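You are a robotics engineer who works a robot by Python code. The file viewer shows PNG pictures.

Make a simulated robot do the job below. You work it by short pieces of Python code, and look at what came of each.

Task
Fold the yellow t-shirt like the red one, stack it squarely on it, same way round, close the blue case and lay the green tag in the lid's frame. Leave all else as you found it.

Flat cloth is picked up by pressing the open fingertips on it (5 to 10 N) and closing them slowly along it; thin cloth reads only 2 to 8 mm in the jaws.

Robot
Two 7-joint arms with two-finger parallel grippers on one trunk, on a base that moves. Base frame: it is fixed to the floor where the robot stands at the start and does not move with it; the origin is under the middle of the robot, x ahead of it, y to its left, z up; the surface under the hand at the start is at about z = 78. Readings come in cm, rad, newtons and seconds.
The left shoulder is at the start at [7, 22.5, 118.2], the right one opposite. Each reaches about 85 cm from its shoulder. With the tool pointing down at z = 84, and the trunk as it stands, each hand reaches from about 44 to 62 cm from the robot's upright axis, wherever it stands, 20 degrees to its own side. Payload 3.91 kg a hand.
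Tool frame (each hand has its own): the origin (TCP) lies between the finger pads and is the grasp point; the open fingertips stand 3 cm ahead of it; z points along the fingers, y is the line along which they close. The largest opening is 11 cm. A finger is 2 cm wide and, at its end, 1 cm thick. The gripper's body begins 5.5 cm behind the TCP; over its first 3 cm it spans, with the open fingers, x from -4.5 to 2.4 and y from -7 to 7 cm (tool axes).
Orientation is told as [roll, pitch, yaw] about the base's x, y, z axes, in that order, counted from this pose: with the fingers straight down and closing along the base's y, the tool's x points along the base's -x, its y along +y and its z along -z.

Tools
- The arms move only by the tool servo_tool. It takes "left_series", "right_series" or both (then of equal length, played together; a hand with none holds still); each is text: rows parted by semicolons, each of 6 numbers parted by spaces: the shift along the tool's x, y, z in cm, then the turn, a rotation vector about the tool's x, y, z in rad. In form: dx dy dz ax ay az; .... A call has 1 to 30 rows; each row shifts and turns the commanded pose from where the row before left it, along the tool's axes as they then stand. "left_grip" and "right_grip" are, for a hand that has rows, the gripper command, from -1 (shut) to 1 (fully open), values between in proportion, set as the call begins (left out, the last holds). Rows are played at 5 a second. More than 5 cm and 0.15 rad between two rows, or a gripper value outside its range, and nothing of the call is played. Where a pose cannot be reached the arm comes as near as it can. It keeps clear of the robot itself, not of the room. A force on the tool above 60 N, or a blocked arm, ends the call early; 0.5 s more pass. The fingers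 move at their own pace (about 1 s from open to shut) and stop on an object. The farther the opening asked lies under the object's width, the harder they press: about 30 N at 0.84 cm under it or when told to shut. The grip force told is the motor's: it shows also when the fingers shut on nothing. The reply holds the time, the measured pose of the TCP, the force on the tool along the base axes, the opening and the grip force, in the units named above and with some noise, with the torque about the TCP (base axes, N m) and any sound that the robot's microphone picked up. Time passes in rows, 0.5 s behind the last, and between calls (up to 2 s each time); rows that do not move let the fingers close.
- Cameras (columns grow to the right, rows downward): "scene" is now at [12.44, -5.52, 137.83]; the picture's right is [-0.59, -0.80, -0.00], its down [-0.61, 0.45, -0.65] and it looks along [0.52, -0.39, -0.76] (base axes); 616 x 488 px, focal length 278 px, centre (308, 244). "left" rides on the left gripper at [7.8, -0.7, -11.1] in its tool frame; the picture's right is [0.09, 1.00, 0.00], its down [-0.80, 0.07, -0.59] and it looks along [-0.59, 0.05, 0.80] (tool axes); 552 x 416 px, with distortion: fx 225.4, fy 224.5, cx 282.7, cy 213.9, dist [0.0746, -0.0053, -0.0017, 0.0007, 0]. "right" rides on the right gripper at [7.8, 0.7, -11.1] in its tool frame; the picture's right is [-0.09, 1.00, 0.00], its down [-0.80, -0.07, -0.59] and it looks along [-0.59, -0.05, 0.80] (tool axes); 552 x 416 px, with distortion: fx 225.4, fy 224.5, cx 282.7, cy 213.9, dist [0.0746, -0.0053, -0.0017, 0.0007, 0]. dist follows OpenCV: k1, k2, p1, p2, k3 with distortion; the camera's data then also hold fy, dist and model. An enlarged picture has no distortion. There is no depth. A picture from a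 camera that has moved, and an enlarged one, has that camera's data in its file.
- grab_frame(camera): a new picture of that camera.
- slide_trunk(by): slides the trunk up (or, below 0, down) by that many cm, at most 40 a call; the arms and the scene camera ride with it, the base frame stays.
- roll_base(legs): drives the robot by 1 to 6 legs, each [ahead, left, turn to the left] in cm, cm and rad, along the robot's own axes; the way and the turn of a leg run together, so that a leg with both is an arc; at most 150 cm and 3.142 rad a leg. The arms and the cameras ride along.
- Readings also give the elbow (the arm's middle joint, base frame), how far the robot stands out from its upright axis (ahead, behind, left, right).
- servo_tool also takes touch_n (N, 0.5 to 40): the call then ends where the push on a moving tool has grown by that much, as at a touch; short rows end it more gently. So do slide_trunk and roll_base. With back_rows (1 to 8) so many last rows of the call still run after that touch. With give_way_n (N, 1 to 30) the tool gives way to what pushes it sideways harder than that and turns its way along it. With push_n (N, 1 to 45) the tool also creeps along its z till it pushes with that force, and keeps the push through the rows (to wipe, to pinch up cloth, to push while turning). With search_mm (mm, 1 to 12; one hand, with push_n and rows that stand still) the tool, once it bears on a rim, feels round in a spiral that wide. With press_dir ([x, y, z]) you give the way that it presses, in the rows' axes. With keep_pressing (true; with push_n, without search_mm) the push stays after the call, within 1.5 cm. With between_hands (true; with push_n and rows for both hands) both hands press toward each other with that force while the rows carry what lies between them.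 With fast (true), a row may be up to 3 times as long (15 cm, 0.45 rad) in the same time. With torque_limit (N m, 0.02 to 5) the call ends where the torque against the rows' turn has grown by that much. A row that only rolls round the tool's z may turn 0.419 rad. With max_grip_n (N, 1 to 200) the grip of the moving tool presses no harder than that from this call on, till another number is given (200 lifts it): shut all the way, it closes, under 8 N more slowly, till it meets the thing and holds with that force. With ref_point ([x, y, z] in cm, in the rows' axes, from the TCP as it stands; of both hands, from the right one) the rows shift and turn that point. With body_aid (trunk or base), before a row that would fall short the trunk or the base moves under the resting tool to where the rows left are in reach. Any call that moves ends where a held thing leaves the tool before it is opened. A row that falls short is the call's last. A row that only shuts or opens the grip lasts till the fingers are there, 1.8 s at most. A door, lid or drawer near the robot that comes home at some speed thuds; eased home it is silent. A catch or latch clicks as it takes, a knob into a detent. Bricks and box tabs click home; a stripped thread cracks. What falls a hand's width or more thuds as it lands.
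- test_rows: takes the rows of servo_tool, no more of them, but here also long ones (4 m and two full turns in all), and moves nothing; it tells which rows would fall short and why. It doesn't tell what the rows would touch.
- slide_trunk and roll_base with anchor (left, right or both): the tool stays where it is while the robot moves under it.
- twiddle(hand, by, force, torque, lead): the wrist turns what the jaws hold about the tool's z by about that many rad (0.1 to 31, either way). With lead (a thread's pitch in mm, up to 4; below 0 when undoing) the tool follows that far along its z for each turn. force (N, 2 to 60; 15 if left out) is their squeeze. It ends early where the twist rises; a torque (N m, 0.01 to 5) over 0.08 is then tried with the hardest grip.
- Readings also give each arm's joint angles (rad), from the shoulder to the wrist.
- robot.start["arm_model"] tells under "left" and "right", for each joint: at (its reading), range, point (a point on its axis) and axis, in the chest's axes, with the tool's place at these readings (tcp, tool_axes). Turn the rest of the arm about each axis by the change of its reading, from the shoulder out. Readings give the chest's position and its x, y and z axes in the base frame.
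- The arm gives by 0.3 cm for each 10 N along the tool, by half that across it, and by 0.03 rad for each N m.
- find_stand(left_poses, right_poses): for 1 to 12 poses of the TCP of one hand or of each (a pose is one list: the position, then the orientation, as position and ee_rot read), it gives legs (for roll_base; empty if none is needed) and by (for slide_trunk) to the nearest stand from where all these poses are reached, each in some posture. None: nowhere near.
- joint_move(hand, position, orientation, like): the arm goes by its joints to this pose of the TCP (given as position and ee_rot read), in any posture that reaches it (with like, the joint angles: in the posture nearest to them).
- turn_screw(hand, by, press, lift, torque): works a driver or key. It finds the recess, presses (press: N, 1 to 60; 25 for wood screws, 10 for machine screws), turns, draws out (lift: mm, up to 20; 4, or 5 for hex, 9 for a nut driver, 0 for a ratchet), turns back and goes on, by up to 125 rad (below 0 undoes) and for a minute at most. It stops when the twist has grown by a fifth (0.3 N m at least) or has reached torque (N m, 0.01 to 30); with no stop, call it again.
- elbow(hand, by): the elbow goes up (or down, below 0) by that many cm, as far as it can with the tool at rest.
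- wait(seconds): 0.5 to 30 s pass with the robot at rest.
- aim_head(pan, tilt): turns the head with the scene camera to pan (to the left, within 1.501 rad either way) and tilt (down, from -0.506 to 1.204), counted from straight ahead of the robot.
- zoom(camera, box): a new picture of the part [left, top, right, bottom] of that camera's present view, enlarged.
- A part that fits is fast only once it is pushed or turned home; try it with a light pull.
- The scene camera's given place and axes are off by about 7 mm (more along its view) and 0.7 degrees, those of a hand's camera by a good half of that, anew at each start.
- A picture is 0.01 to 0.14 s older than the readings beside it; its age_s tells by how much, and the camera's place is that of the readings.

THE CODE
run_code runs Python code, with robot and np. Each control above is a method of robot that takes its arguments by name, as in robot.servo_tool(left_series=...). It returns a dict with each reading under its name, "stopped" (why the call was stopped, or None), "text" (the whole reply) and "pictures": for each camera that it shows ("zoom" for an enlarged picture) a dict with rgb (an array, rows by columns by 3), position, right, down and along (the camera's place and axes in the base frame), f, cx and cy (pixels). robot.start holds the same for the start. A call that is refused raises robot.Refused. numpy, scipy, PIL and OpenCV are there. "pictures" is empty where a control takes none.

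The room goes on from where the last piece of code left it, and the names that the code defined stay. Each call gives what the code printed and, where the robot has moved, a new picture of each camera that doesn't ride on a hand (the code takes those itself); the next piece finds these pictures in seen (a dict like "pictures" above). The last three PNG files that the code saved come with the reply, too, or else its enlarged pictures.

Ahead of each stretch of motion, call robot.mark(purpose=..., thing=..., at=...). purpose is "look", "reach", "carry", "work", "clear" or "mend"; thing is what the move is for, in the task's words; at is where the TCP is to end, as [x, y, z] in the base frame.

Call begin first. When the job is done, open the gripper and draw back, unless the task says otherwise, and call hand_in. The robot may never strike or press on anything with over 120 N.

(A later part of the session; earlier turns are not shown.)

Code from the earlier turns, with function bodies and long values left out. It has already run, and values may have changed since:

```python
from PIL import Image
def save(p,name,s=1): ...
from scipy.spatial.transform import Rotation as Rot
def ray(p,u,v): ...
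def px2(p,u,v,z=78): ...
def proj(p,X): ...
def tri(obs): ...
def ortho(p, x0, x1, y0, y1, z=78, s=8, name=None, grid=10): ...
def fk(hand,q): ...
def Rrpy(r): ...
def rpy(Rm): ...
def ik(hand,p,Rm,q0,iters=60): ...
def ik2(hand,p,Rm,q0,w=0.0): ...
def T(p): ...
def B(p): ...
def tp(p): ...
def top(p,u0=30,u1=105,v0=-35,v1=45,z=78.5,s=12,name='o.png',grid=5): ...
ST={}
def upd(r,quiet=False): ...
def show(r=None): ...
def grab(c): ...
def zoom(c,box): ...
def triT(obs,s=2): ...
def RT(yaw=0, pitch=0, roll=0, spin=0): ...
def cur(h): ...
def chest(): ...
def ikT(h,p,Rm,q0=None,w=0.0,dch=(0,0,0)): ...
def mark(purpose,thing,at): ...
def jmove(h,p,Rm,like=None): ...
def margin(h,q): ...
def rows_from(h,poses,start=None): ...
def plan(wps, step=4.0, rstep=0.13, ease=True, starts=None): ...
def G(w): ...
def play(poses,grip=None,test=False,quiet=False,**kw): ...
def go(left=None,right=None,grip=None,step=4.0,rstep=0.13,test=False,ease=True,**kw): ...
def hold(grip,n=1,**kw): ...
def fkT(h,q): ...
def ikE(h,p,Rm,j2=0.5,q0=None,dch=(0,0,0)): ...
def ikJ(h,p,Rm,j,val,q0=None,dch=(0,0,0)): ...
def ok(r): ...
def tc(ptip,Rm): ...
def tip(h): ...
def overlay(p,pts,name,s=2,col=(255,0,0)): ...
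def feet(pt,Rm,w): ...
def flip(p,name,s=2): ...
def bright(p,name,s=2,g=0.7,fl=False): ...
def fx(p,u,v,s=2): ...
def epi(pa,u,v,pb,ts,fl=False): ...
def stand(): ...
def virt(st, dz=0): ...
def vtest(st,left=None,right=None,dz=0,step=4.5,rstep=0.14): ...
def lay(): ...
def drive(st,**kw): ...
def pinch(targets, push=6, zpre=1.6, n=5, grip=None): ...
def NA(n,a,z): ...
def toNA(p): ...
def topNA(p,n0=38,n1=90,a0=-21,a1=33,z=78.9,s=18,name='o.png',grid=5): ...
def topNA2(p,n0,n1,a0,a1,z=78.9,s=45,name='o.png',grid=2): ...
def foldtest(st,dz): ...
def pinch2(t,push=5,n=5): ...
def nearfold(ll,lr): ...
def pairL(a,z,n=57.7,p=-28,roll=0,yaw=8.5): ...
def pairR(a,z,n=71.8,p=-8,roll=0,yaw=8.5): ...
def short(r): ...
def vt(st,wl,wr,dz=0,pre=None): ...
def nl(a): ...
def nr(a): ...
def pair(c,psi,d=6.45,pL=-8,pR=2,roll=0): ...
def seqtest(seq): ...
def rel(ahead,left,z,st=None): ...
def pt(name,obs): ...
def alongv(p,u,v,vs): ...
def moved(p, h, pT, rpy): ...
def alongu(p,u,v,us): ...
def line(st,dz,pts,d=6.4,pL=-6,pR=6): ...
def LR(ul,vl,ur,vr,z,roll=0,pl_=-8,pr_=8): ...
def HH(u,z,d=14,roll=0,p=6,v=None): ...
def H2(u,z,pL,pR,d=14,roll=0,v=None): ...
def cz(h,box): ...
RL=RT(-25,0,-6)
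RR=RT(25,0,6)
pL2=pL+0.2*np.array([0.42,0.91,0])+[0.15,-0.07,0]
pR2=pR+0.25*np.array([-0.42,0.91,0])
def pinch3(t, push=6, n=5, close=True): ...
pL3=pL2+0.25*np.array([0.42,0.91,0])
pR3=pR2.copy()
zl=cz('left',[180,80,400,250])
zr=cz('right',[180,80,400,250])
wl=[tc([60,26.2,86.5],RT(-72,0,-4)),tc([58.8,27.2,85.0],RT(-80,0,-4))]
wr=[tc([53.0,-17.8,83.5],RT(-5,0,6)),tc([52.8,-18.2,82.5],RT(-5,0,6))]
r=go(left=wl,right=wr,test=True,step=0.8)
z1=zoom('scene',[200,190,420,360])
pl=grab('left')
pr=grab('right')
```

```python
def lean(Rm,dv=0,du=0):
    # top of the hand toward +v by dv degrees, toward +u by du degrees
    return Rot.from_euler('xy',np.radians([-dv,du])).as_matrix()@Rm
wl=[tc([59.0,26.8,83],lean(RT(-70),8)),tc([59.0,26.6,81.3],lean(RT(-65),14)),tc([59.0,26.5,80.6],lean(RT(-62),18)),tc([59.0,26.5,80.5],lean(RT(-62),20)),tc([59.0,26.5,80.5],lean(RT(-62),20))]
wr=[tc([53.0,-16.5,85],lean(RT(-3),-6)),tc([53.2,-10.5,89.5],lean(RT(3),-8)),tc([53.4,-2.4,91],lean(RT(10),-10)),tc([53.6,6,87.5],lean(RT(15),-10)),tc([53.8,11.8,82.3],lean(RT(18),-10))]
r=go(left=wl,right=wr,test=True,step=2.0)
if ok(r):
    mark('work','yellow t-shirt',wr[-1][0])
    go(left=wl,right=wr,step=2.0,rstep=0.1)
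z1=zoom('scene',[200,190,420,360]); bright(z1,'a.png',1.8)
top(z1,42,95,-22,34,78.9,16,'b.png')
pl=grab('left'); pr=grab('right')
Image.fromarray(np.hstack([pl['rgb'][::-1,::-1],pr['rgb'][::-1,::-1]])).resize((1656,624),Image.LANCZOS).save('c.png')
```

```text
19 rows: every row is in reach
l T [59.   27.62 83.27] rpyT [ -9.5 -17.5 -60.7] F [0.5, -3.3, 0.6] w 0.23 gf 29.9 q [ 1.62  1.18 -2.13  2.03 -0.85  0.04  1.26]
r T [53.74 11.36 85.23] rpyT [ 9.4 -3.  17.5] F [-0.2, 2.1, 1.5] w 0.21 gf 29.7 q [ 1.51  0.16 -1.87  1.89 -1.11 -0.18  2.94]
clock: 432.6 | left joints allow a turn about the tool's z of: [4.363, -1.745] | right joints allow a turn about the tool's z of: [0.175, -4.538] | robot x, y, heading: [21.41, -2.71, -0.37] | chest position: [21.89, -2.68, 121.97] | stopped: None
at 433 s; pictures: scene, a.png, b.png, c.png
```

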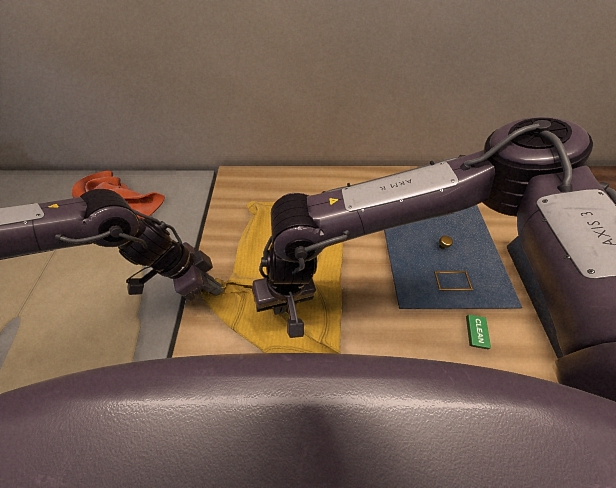

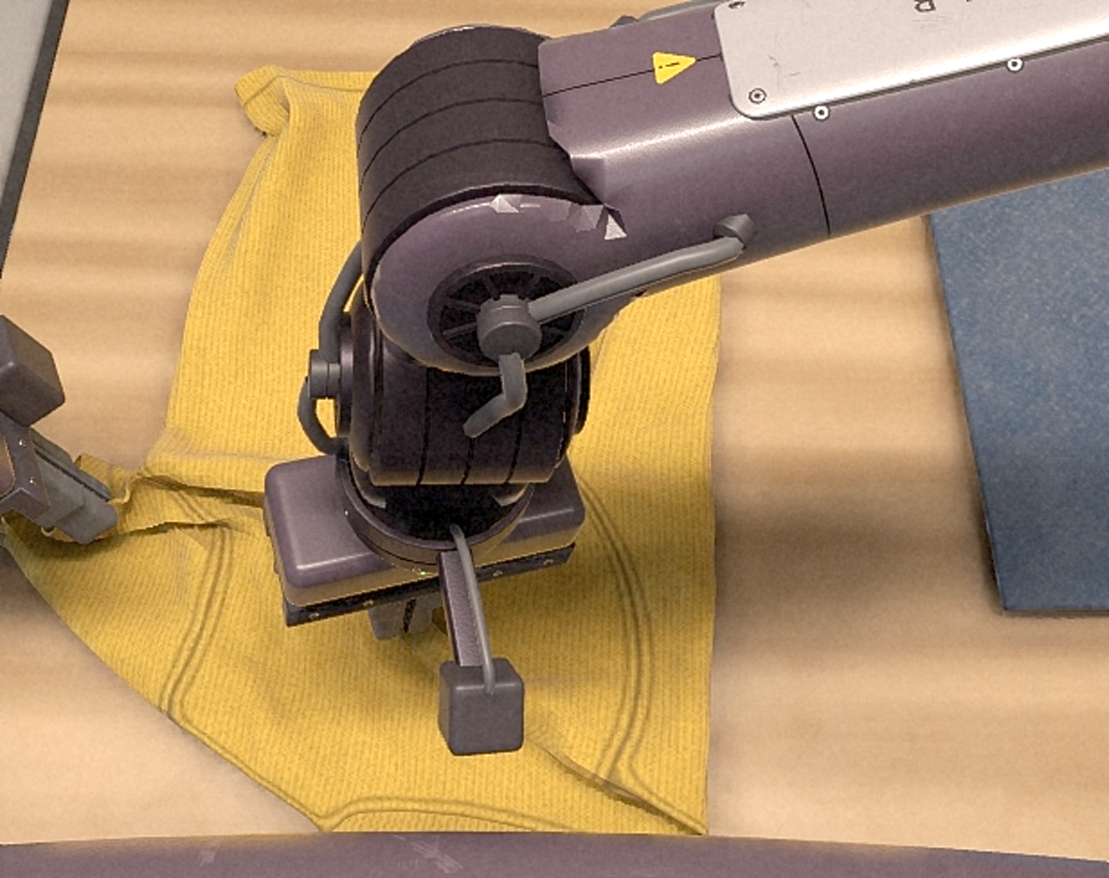

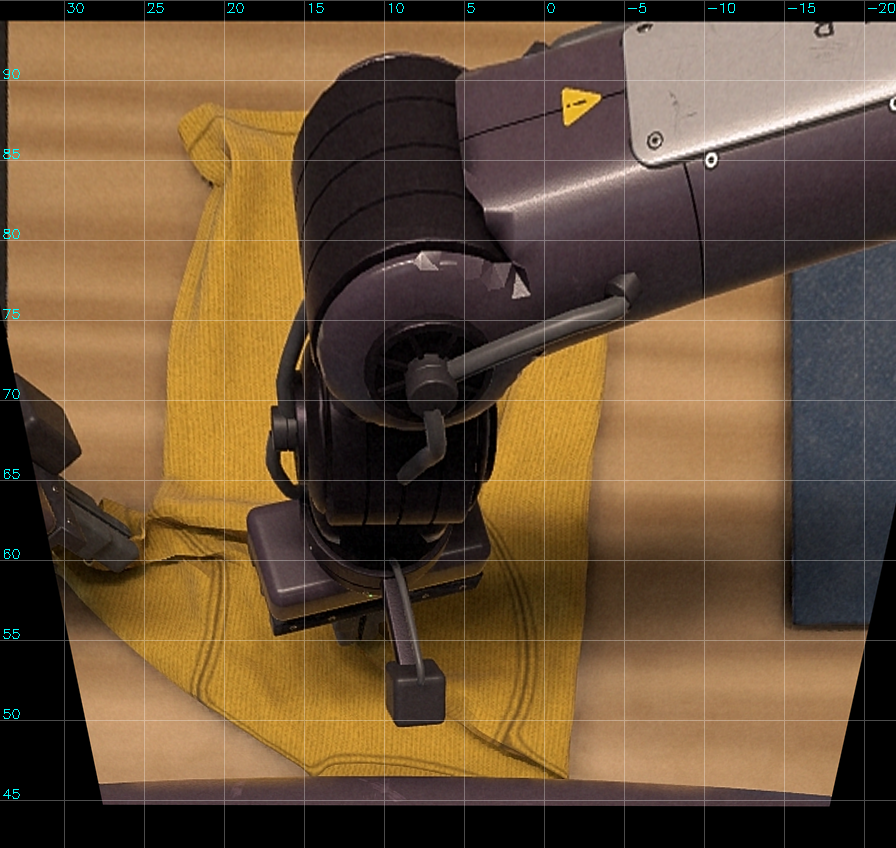

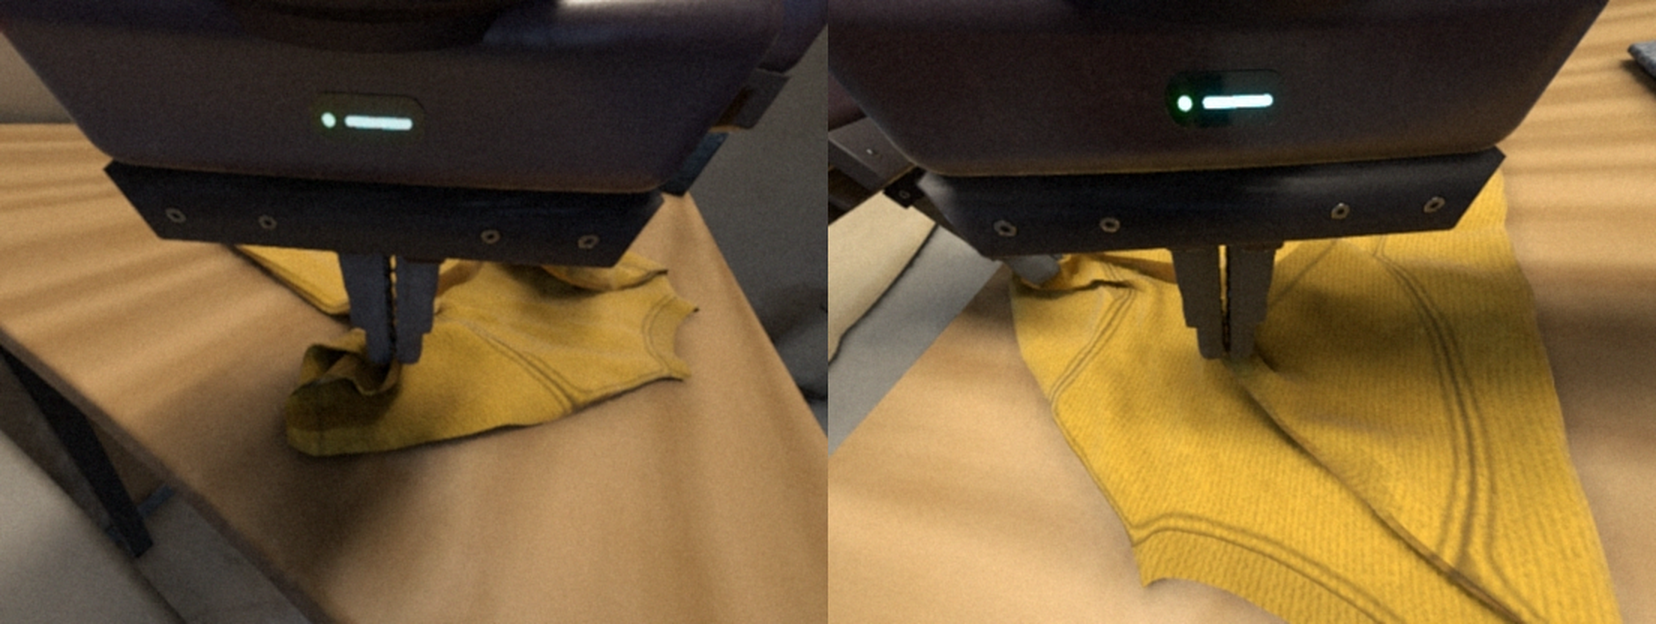

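```python
zl=cz('left',[90,60,350,256]); bright(zl,'a.png',2,0.8,True)
top(zl,42,68,8,38,78.9,30,'b.png',grid=2)
zr=cz('right',[0,0,400,300]); top(zr,40,68,-8,28,78.9,28,'c.png',grid=2)
```

```text
at 433 s; pictures: a.png, b.png, c.png
```

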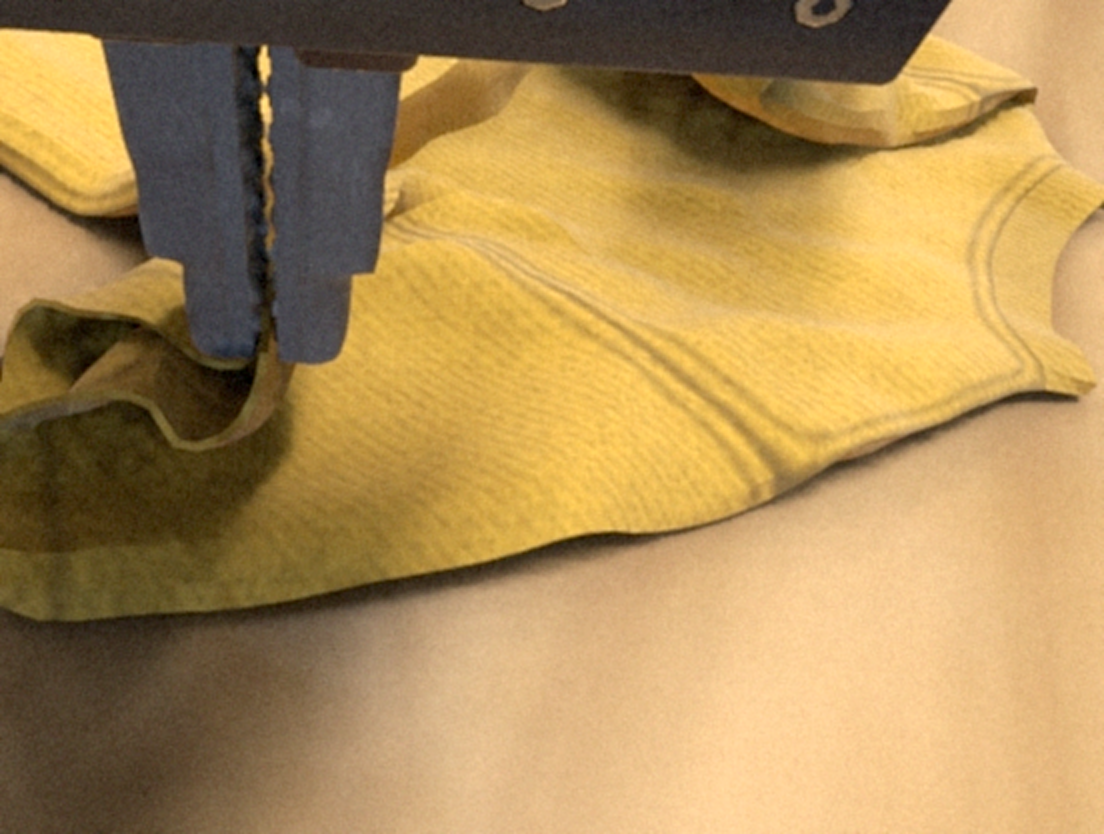

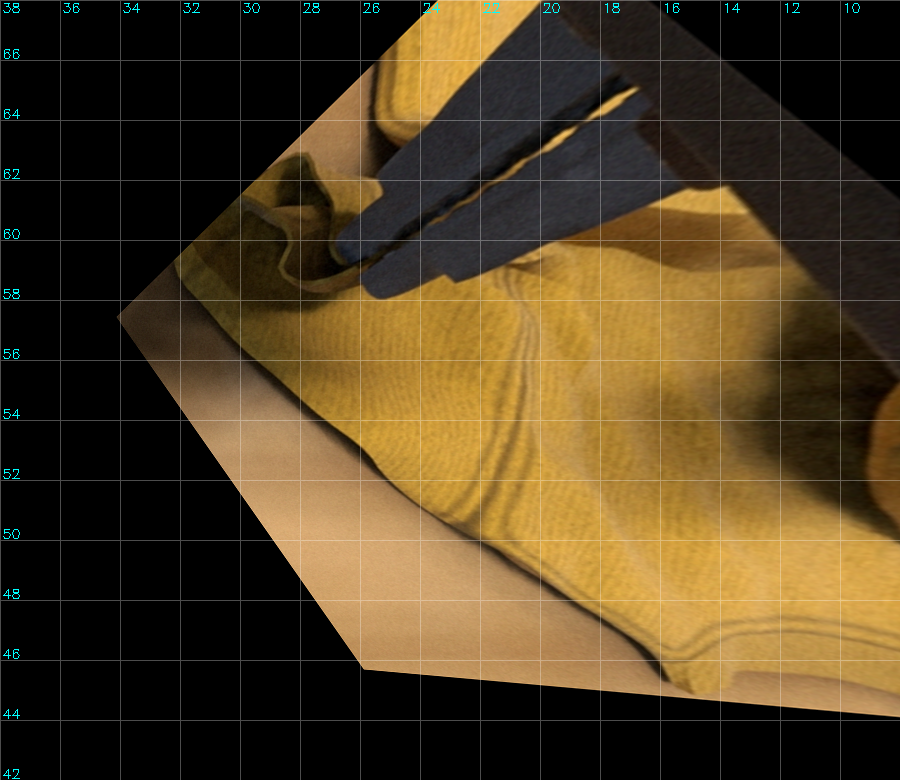

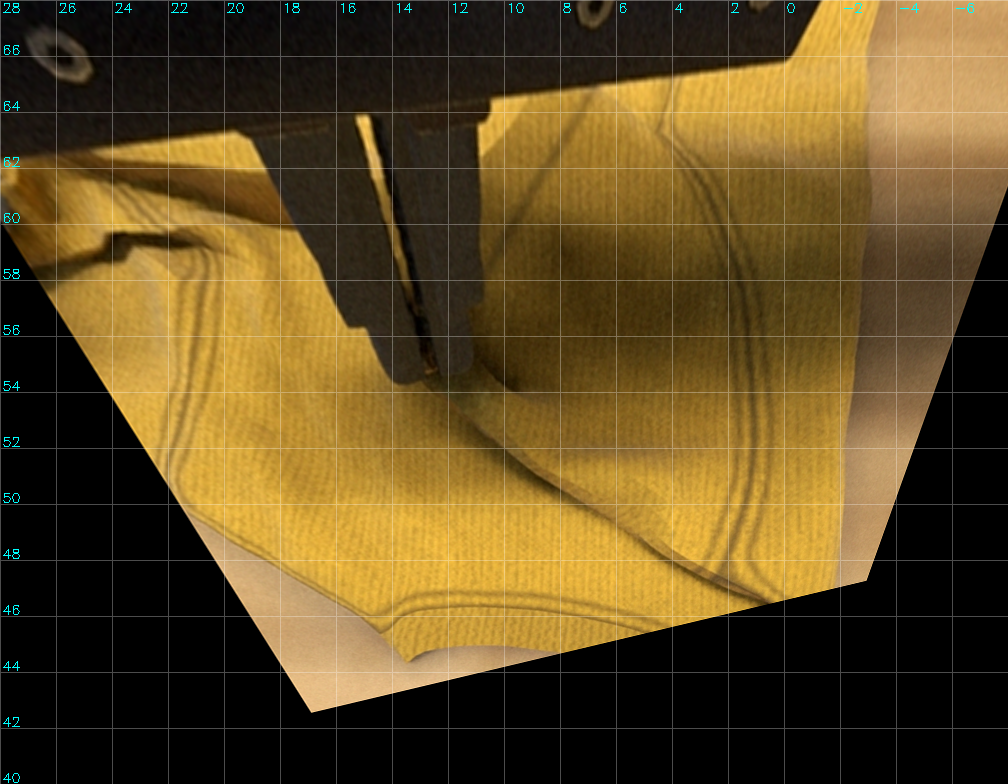

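```python
RLa=lean(RT(-62),10); RRa=lean(RT(18),-4)
a=[tc([62.8,26.4,80.0],RLa)],[tc([53.8,12.2,80.7],RRa)]
b=[tc([63.4,26.7,80.3],RLa)],[tc([53.5,13.2,81.2],RRa)]
RL=RT(-60,0,-5)
cl=[tc([63,27.5,84.5],lean(RT(-62),8)),tc([60.5,30,86],RL),tc([59.5,31,85],RL)]
cr=[tc([53.8,12.8,86],RRa),tc([61,3,90],RT(12,0,4)),tc([74,-8,90],RT(8,-3,6))]
r=go(left=a[0]+b[0]+cl,right=a[1]+b[1]+cr,test=True)
if ok(r):
    mark('work','yellow t-shirt',a[1][0][0])
    go(left=a[0],right=a[1],step=1.3,quiet=True)
    mark('clear','yellow t-shirt',cr[0][0])
    go(left=b[0],right=b[1],grip={'left':3.2,'right':4.0},step=0.3,ease=False,quiet=True)
    mark('reach','yellow t-shirt',cl[-1][0])
    go(left=cl,right=cr,step=3.0)
z1=zoom('scene',[190,190,410,360]); bright(z1,'a.png',1.8)
zl=cz('left',[150,50,420,254]); bright(zl,'b.png',2,0.8,True)
top(zl,50,70,18,38,78.7,40,'c.png',grid=2)
```

```text
12 rows: every row is in reach
l T [59.76 31.13 87.95] rpyT [ -4.9   0.3 -60. ] F [-0.6, -1.1, -0.5] w 3.22 gf 0.0 q [ 1.78  1.05 -2.1   2.03 -1.23  0.03  1.47]
r T [73.84 -8.48 93.01] rpyT [ 6.  -3.3  8. ] F [-0.9, 1.3, -0.2] w 4.03 gf 0.1 q [ 1.77  0.58 -1.95  1.59 -1.18  0.18  2.45]
clock: 438.8 | left joints allow a turn about the tool's z of: [4.538, -1.571] | right joints allow a turn about the tool's z of: [0.698, -5.76] | robot x, y, heading: [21.41, -2.71, -0.37] | chest position: [21.92, -2.82, 122.1] | stopped: None
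at 439 s; pictures: scene, a.png, b.png, c.png
```

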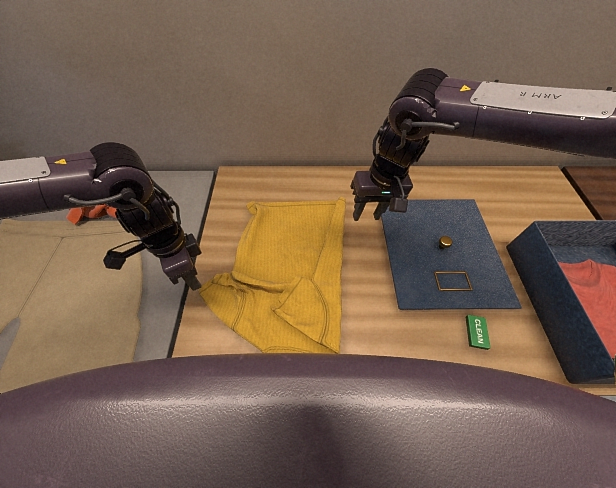

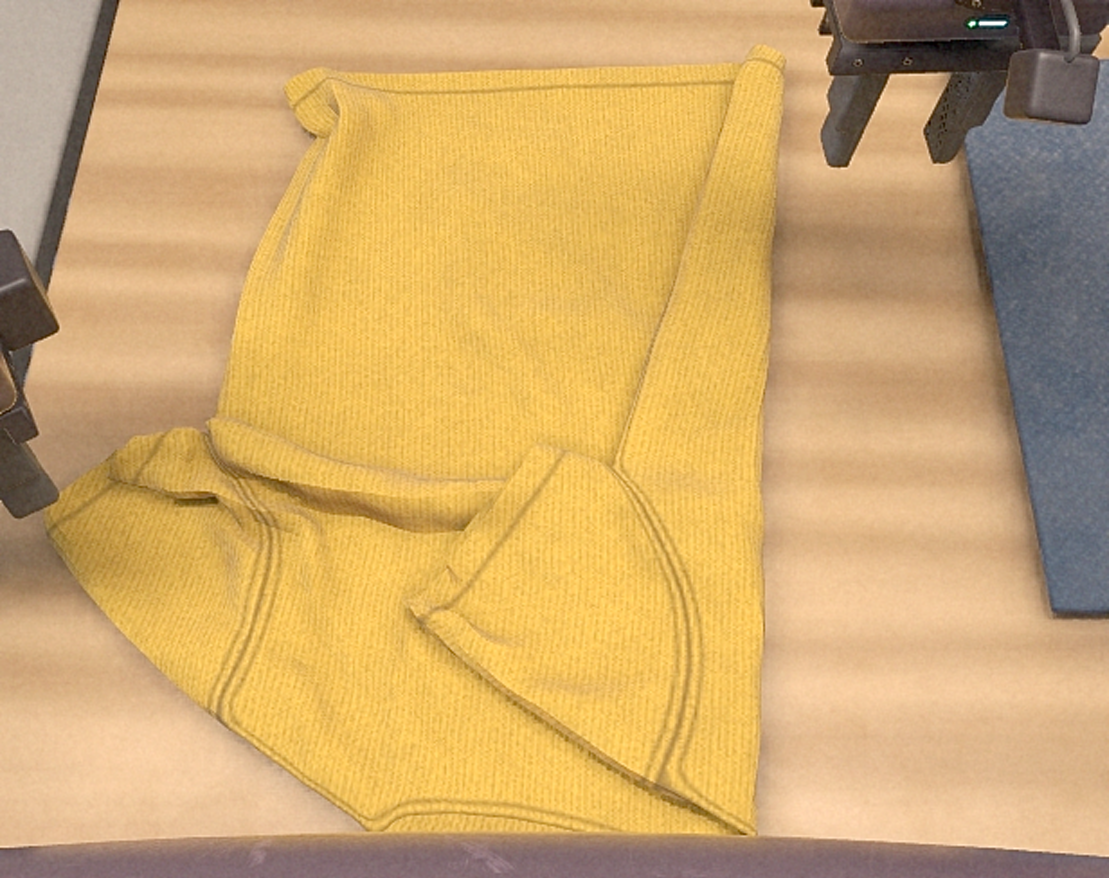

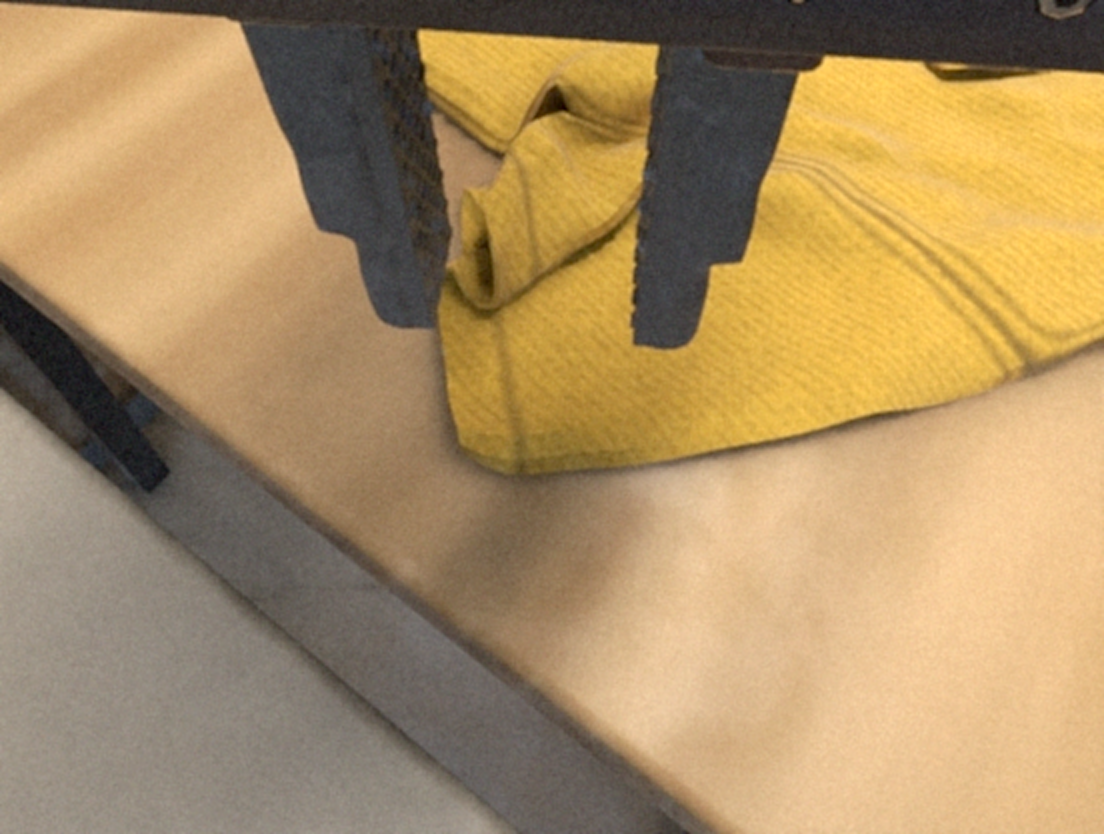

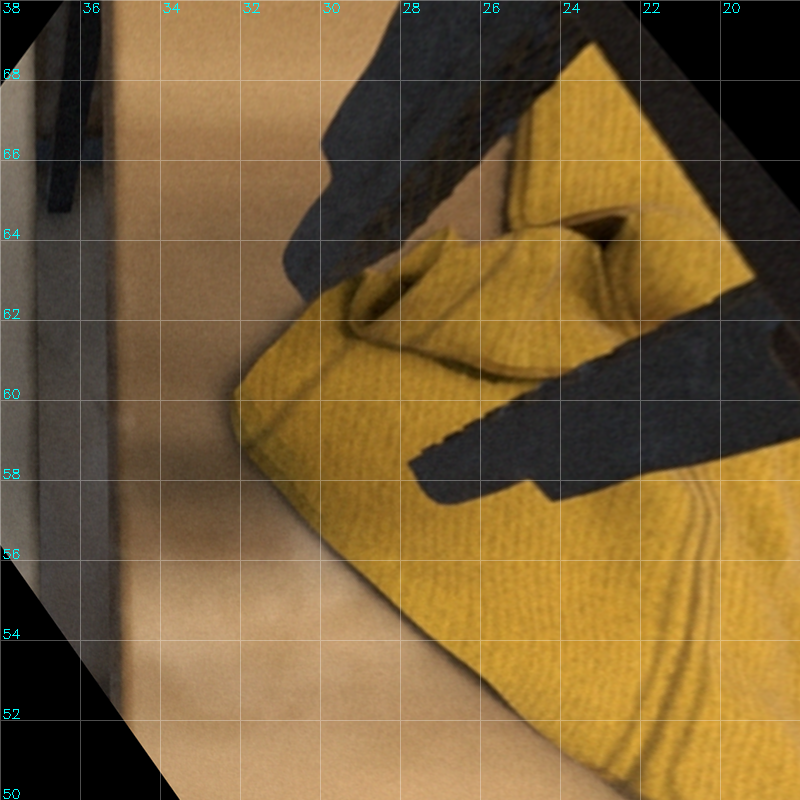

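```python
top(z1,42,95,-14,36,78.9,18,'a.png')
z2=zoom('scene',[315,190,360,235]); bright(z2,'b.png',1.5)
z3=zoom('scene',[232,192,282,237]); bright(z3,'c.png',1.5)
```

```text
at 439 s; pictures: a.png, b.png, c.png
```

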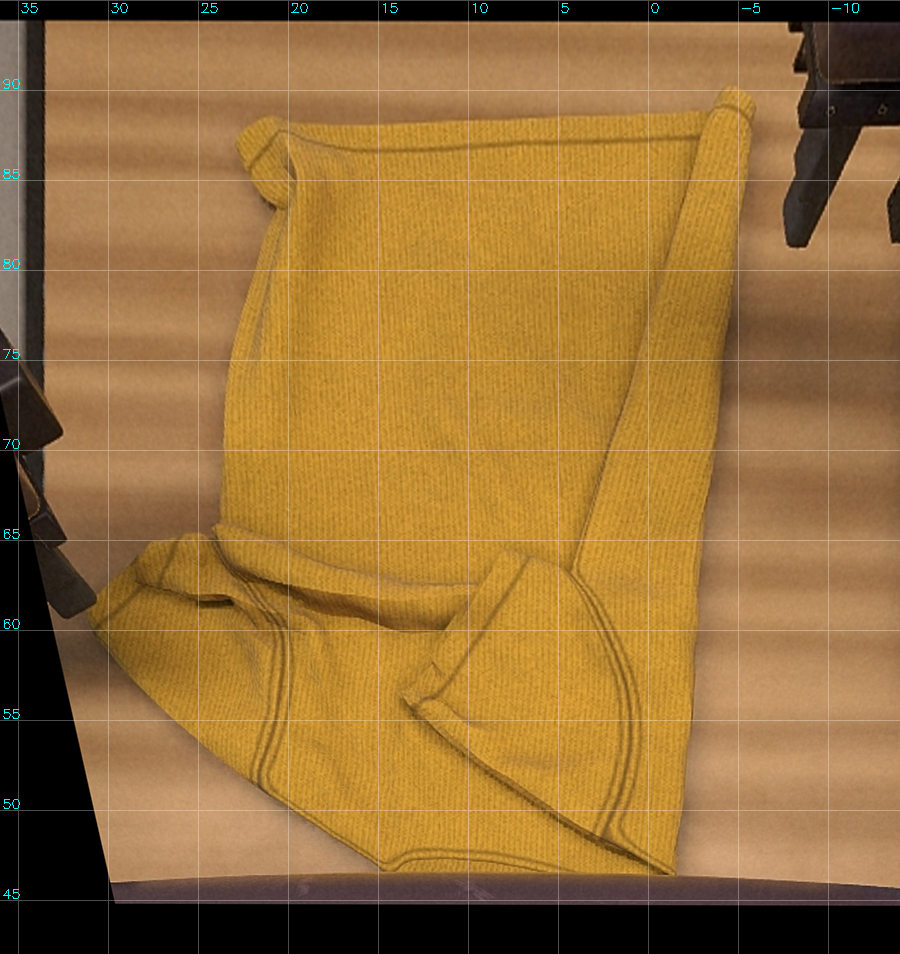

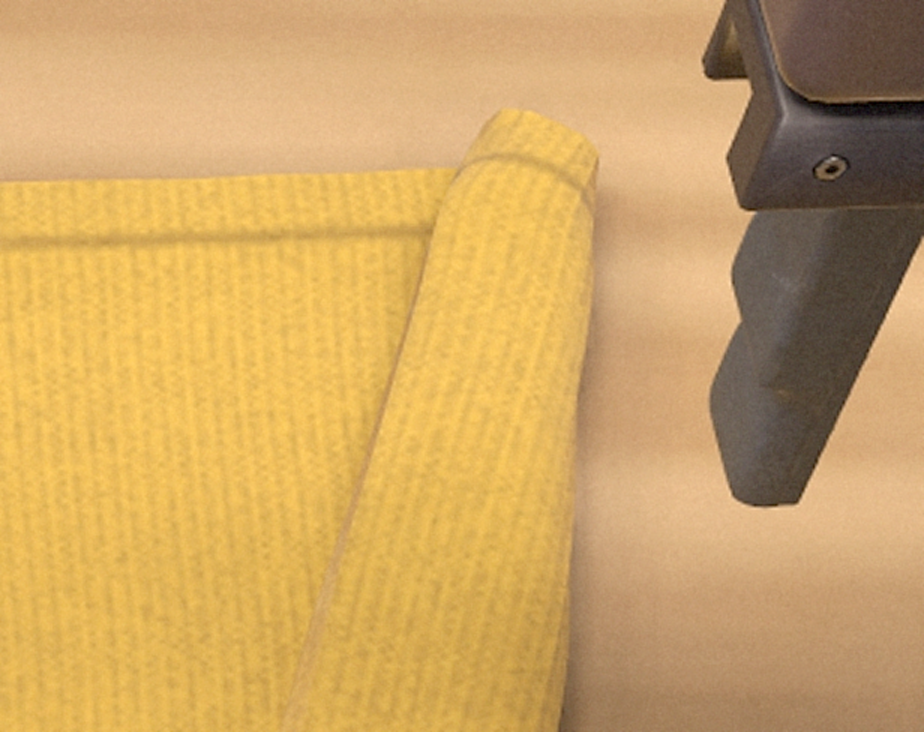

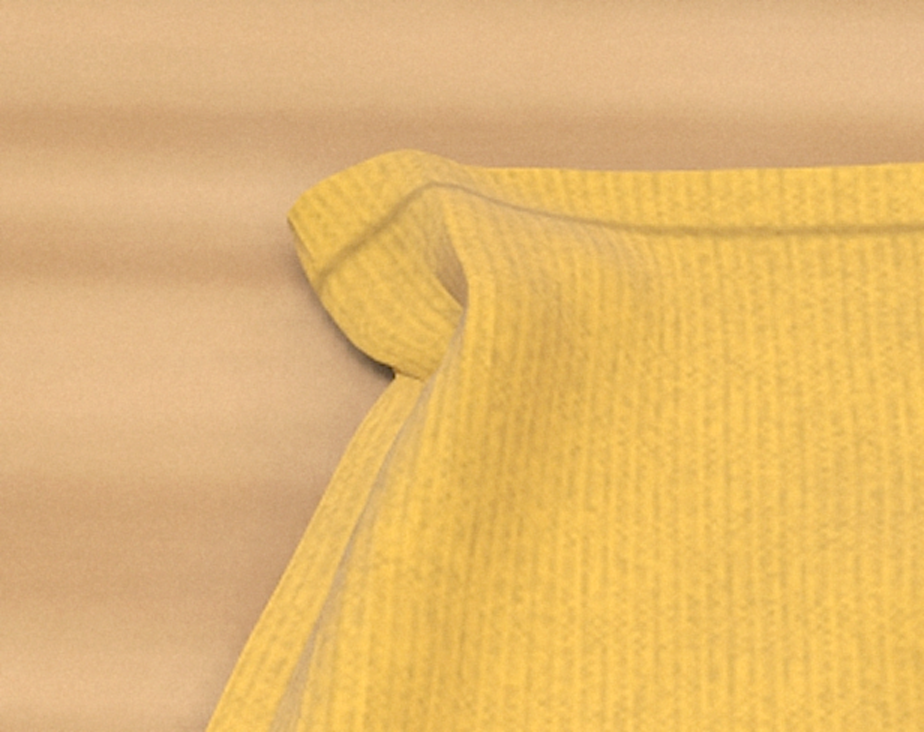

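```python
def t2(wl,wr,st=None,dz=0):
    st=stand() if st is None else st
    return seqtest([(st,dz,(a,b)) for a,b in zip(wl,wr)])
for dz in (0,5):
  for st in ([21,5,0],[21,12,0],[21,5,15]):
    for ln in (0,-10,-20):
        wl=[tc([75,25,88],RT(-30)),tc([86,22.5,84],RT(-30)),tc([86,22.5,78.4],RT(-30)),tc([88,23.5,79.4],RT(-30)),tc([88,16,84],RT(-10)),tc([88,10,80],RT(-10))]
        wr=[tc([60,10,88],lean(RT(20),ln)),tc([59,30,84],lean(RT(20),ln)),tc([59.5,31.4,78.4],lean(RT(20),ln)),tc([55,32,79.4],lean(RT(20),ln)),tc([54,16,90],lean(RT(20),ln)),tc([54,1,81],lean(RT(20),ln))]
        r=t2(wl,wr,st,dz); print(dz,st,ln,short(r))
```

```text
0 [21, 5, 0] 0 left hand would fall short: row 2, 3, 4, 5, 6 (row 2: the arm would meet the other arm; short by 0.8 cm and 0.0 rad; another posture of the arm reaches the last pose) / right hand would fall short: row 2, 3, 4, 5 (row 2: the arm wou
0 [21, 5, 0] -10 left hand would fall short: row 3, 4, 5, 6 (row 3: the arm would meet the other arm; short by 4.7 cm and 0.0 rad; another posture of the arm reaches the last pose) / right hand would fall short: row 2, 3, 4 (row 2: the arm would mee
0 [21, 5, 0] -20 left hand would fall short: row 4, 5, 6 (row 4: the arm would meet the other arm; short by 2.5 cm and 0.0 rad; another posture of the arm reaches the last pose) / right hand would fall short: row 4 (row 4: the arm would meet the oth
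0 [21, 12, 0] 0 left hand would fall short: row 2, 6 (row 2: the arm would meet the other arm; short by 1.3 cm and 0.0 rad; the last pose is in reach with the trunk moved by -10.0 cm) / right hand would fall short: row 2, 3 (row 2: the arm would me
0 [21, 12, 0] -10 left hand would fall short: row 2, 3, 4, 5, 6 (row 2: the arm would meet the other arm; short by 1.2 cm and 0.0 rad; the last pose is in reach with the trunk moved by -10.0 cm)
0 [21, 12, 0] -20 left hand would fall short: row 4, 5, 6 (row 4: joint 3 at its end (1 is at the shoulder); short by 2.2 cm and 0.0 rad; the last pose is in reach with the trunk moved by -10.0 cm)
0 [21, 5, 15] 0 left hand would fall short: row 2, 3, 4, 5, 6 (row 2: the arm would meet the other arm; short by 7.2 cm and 0.0 rad; no clear posture reaches the last pose from here; it does with the base 7.1 cm ahead and -7.1 to the left and the
0 [21, 5, 15] -10 left hand would fall short: row 2, 3, 4, 5, 6 (row 2: the arm would meet the other arm; short by 5.7 cm and 0.0 rad; no clear posture reaches the last pose from here; it does with the base 7.1 cm ahead and -7.1 to the left and the
0 [21, 5, 15] -20 left hand would fall short: row 2, 3, 4, 5, 6 (row 2: joint 3 at its end (1 is at the shoulder); short by 4.0 cm and 0.0 rad; no clear posture reaches the last pose from here; it does with the base 7.1 cm ahead and -7.1 to the lef
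5 [21, 5, 0] 0 left hand would fall short: row 2, 3, 4, 5, 6 (row 2: the arm would meet the other arm; short by 1.0 cm and 0.0 rad; the last pose is in reach with the trunk moved by -5.0 cm) / right hand would fall short: row 2, 3, 4, 5 (row 2: th
5 [21, 5, 0] -10 left hand would fall short: row 3, 4, 5, 6 (row 3: the arm would meet the other arm; short by 4.7 cm and 0.0 rad; the last pose is in reach with the trunk moved by -5.0 cm) / right hand would fall short: row 2, 3, 4 (row 2: the arm 
5 [21, 5, 0] -20 left hand would fall short: row 3, 4, 5, 6 (row 3: joint 3 at its end (1 is at the shoulder); short by 0.5 cm and 0.0 rad; the last pose is in reach with the trunk moved by -5.0 cm) / right hand would fall short: row 3, 4 (row 3: th
5 [21, 12, 0] 0 left hand would fall short: row 2, 3, 4, 5, 6 (row 2: the arm would meet the other arm; short by 1.3 cm and 0.0 rad; the last pose is in reach with the trunk moved by -15.0 cm) / right hand would fall short: row 2, 3 (row 2: the arm
5 [21, 12, 0] -10 left hand would fall short: row 3, 4, 5, 6 (row 3: joint 3 at its end (1 is at the shoulder); short by 4.0 cm and 0.0 rad; the last pose is in reach with the trunk moved by -15.0 cm) / right hand would fall short: row 2 (row 2: the 
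5 [21, 12, 0] -20 left hand would fall short: row 3, 4, 5, 6 (row 3: joint 3 at its end (1 is at the shoulder); short by 4.3 cm and 0.0 rad; the last pose is in reach with the trunk moved by -15.0 cm)
5 [21, 5, 15] 0 left hand would fall short: row 2, 3, 4, 5, 6 (row 2: the arm would meet the other arm; short by 6.1 cm and 0.0 rad; no clear posture reaches the last pose from here; it does with the base 7.1 cm ahead and -7.1 to the left and the
5 [21, 5, 15] -10 left hand would fall short: row 2, 3, 4, 5, 6 (row 2: the arm would meet the other arm; short by 5.8 cm and 0.0 rad; no clear posture reaches the last pose from here; it does with the base 7.1 cm ahead and -7.1 to the left and the
5 [21, 5, 15] -20 left hand would fall short: row 2, 3, 4, 5, 6 (row 2: joint 3 at its end (1 is at the shoulder); short by 4.9 cm and 0.0 rad; no clear posture reaches the last pose from here; it does with the base 7.1 cm ahead and -7.1 to the lef
at 439 s; pictures: scene
```

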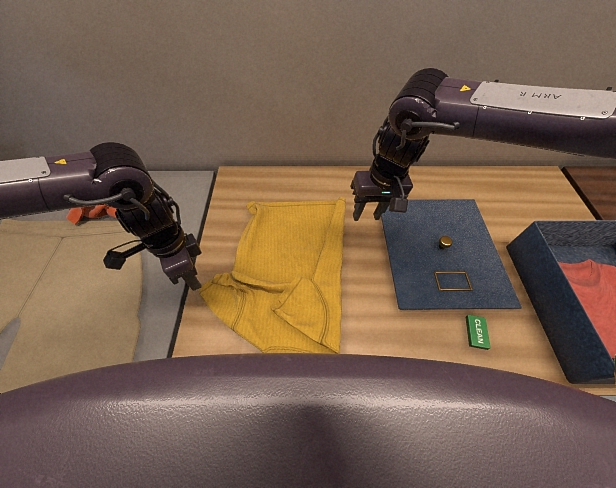

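```python
Rs=RT(-38,0,0); p0=np.array([51.6,20.2,78.55])
w=[tc([55,24.5,83.5],RT(-46,0,-2)),tc(p0+[0,0,1.8],Rs),tc(p0,Rs)]
r=go(left=w+[tc(p0+[-3.6,-0.8,0],Rs)],test=True)
if ok(r):
    mark('work','yellow t-shirt',tc(p0+[-3.6,-0.8,0],Rs)[0])
    go(left=w,step=2.0,quiet=True)
    upd(robot.servo_tool(left_series='0 0 0 0 0 0',push_n=4),True); print(tip('left'),ST['left_wrist_force'])
    p1=tip('left')+[-3.4,-0.8,0]
    go(left=[tc(p1,Rs)],step=0.7,push_n=4)
z1=zoom('scene',[190,190,410,360]); bright(z1,'a.png',1.8)
top(z1,42,95,-14,36,78.9,18,'b.png')
pl=grab('left'); bright(pl,'c.png',1.8,0.9,True)
```

```text
7 rows: every row is in reach
[51.6  20.11 78.55] [-0.9, 0.4, 1.2]
l T [48.26 19.21 81.27] rpyT [  0.4  -0.3 -37.9] F [1.0, -1.7, 4.4] w 3.22 gf 0.1 q [ 1.48  0.69 -2.1   2.27 -1.15 -0.43  2.42]
r T [73.86 -8.51 93.02] rpyT [ 6.  -3.4  7.9] F [-1.0, 1.3, 0.7] w 4.03 gf 0.2 q [ 1.77  0.58 -1.94  1.59 -1.18  0.18  2.45]
clock: 443.6 | left joints allow a turn about the tool's z of: [5.585, -0.698] | robot x, y, heading: [21.41, -2.71, -0.37] | chest position: [21.86, -2.9, 121.99] | stopped: None
at 444 s; pictures: scene, a.png, b.png, c.png
```

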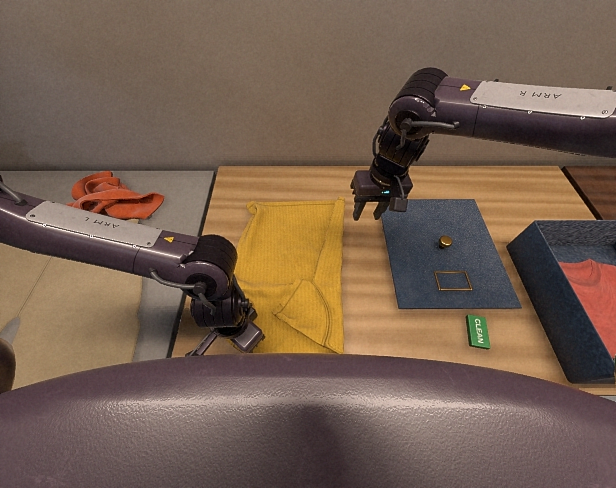

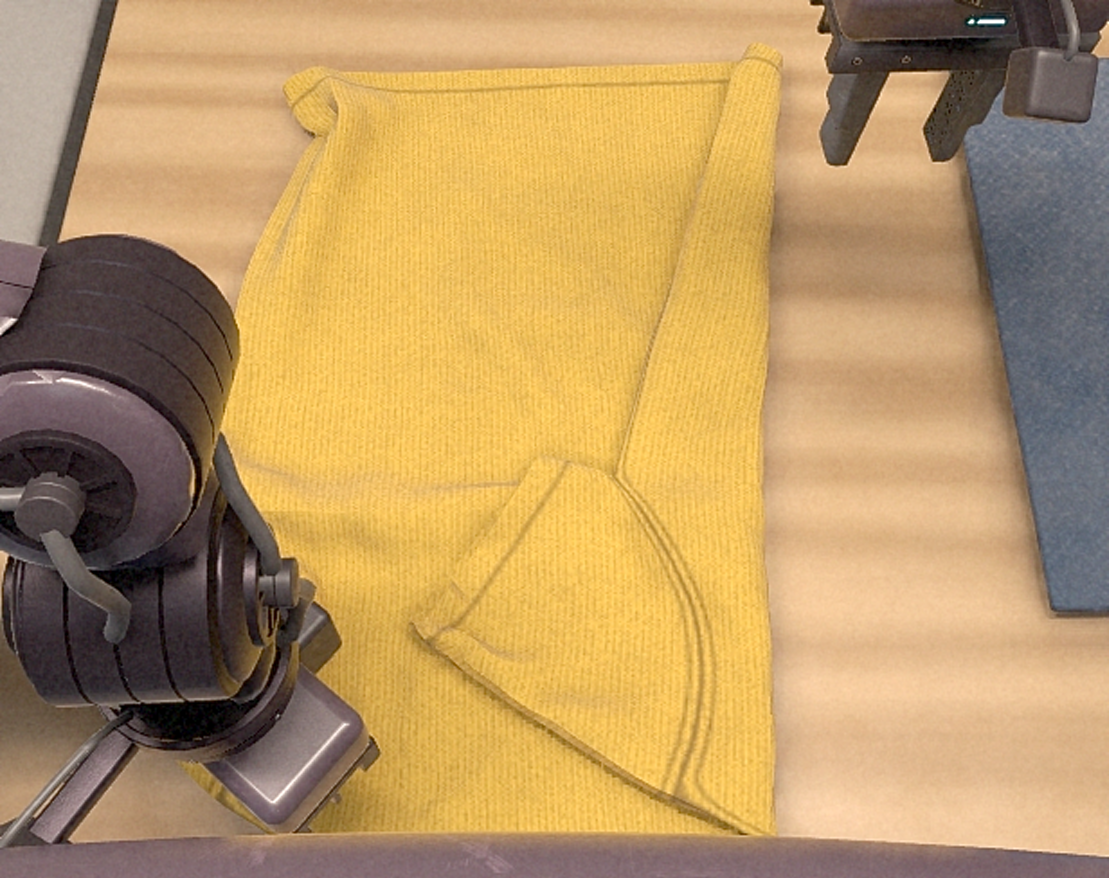

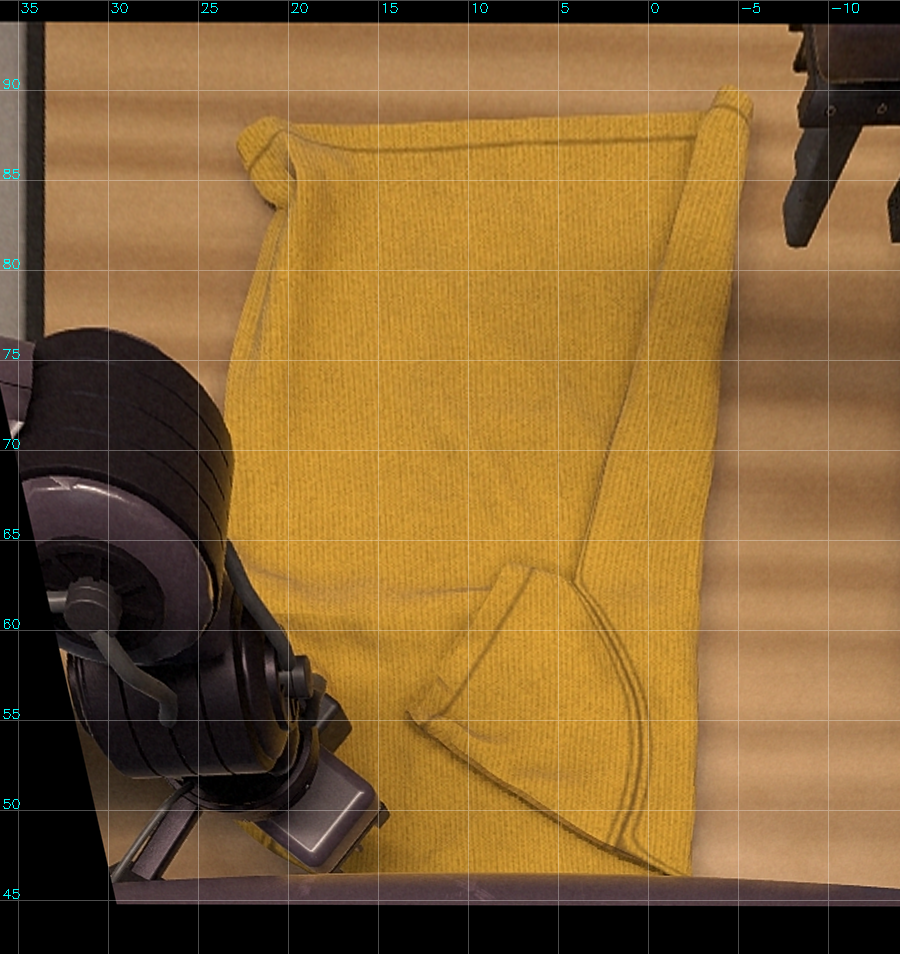

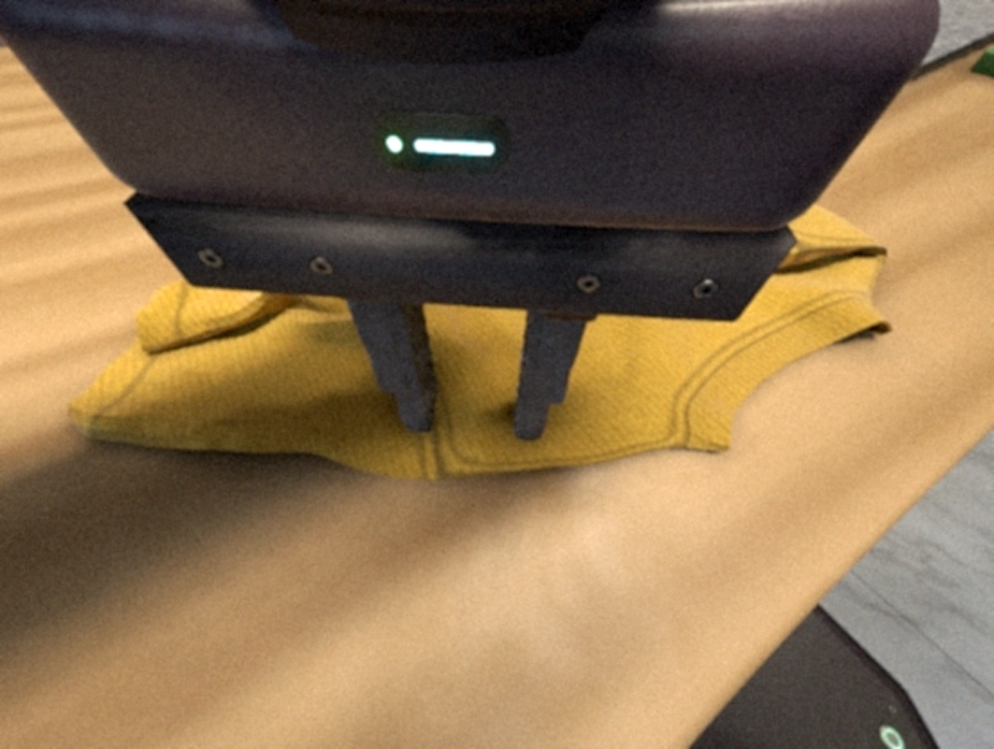

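```python
RL=lean(RT(-12),5,-4); RR=lean(RT(0),0,-4)
wl=[tc(tip('left')+[0.3,0.1,3.5],Rs),tc([62,22,88],RT(-28)),tc([79,23,87],lean(RT(-16),3,-3)),tc([85.5,22.8,83.5],RL)]
wr=[tc([74.2,-8,90],RT(8,-3,6)),tc([78,-6.5,89],RT(5,-3,4)),tc([83,-4.5,86.5],RT(2,-4,1)),tc([85.5,-3.8,84.5],RR)]
r=go(left=wl,right=wr,test=True)
if ok(r):
    mark('reach','yellow t-shirt',wl[-1][0])
    go(left=wl,right=wr,step=3.5,grip={'left':3.0,'right':3.0})
    zl=cz('left',[170,60,400,234]); bright(zl,'a.png',2,0.8,True)
    zr=cz('right',[170,60,400,234]); bright(zr,'b.png',2,0.8,True)
    print(ST['left_elbow'],ST['right_elbow'])
```

```text
12 rows: every row is in reach
l T [85.27 23.14 86.15] rpyT [ -4.2  -4.5 -12.2] F [-1.4, -1.7, 0.6] w 2.94 gf 0.0 q [ 1.59  0.31 -2.04  0.89 -1.1   0.33  2.01]
r T [85.25 -3.74 87.49] rpyT [ 0.2 -4.   0.1] F [-0.3, 0.7, 0.7] w 3.02 gf 0.1 q [ 1.6   0.04 -2.09  0.76 -1.16  0.34  2.36]
clock: 447.6 | left joints allow a turn about the tool's z of: [5.411, -1.222] | right joints allow a turn about the tool's z of: [1.047, -5.76] | robot x, y, heading: [21.41, -2.71, -0.37] | chest position: [22.07, -2.89, 121.94] | stopped: None
[65.9, 12.3, 121.5] [48.0, -36.6, 121.9]
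at 448 s; pictures: scene, a.png, b.png
```

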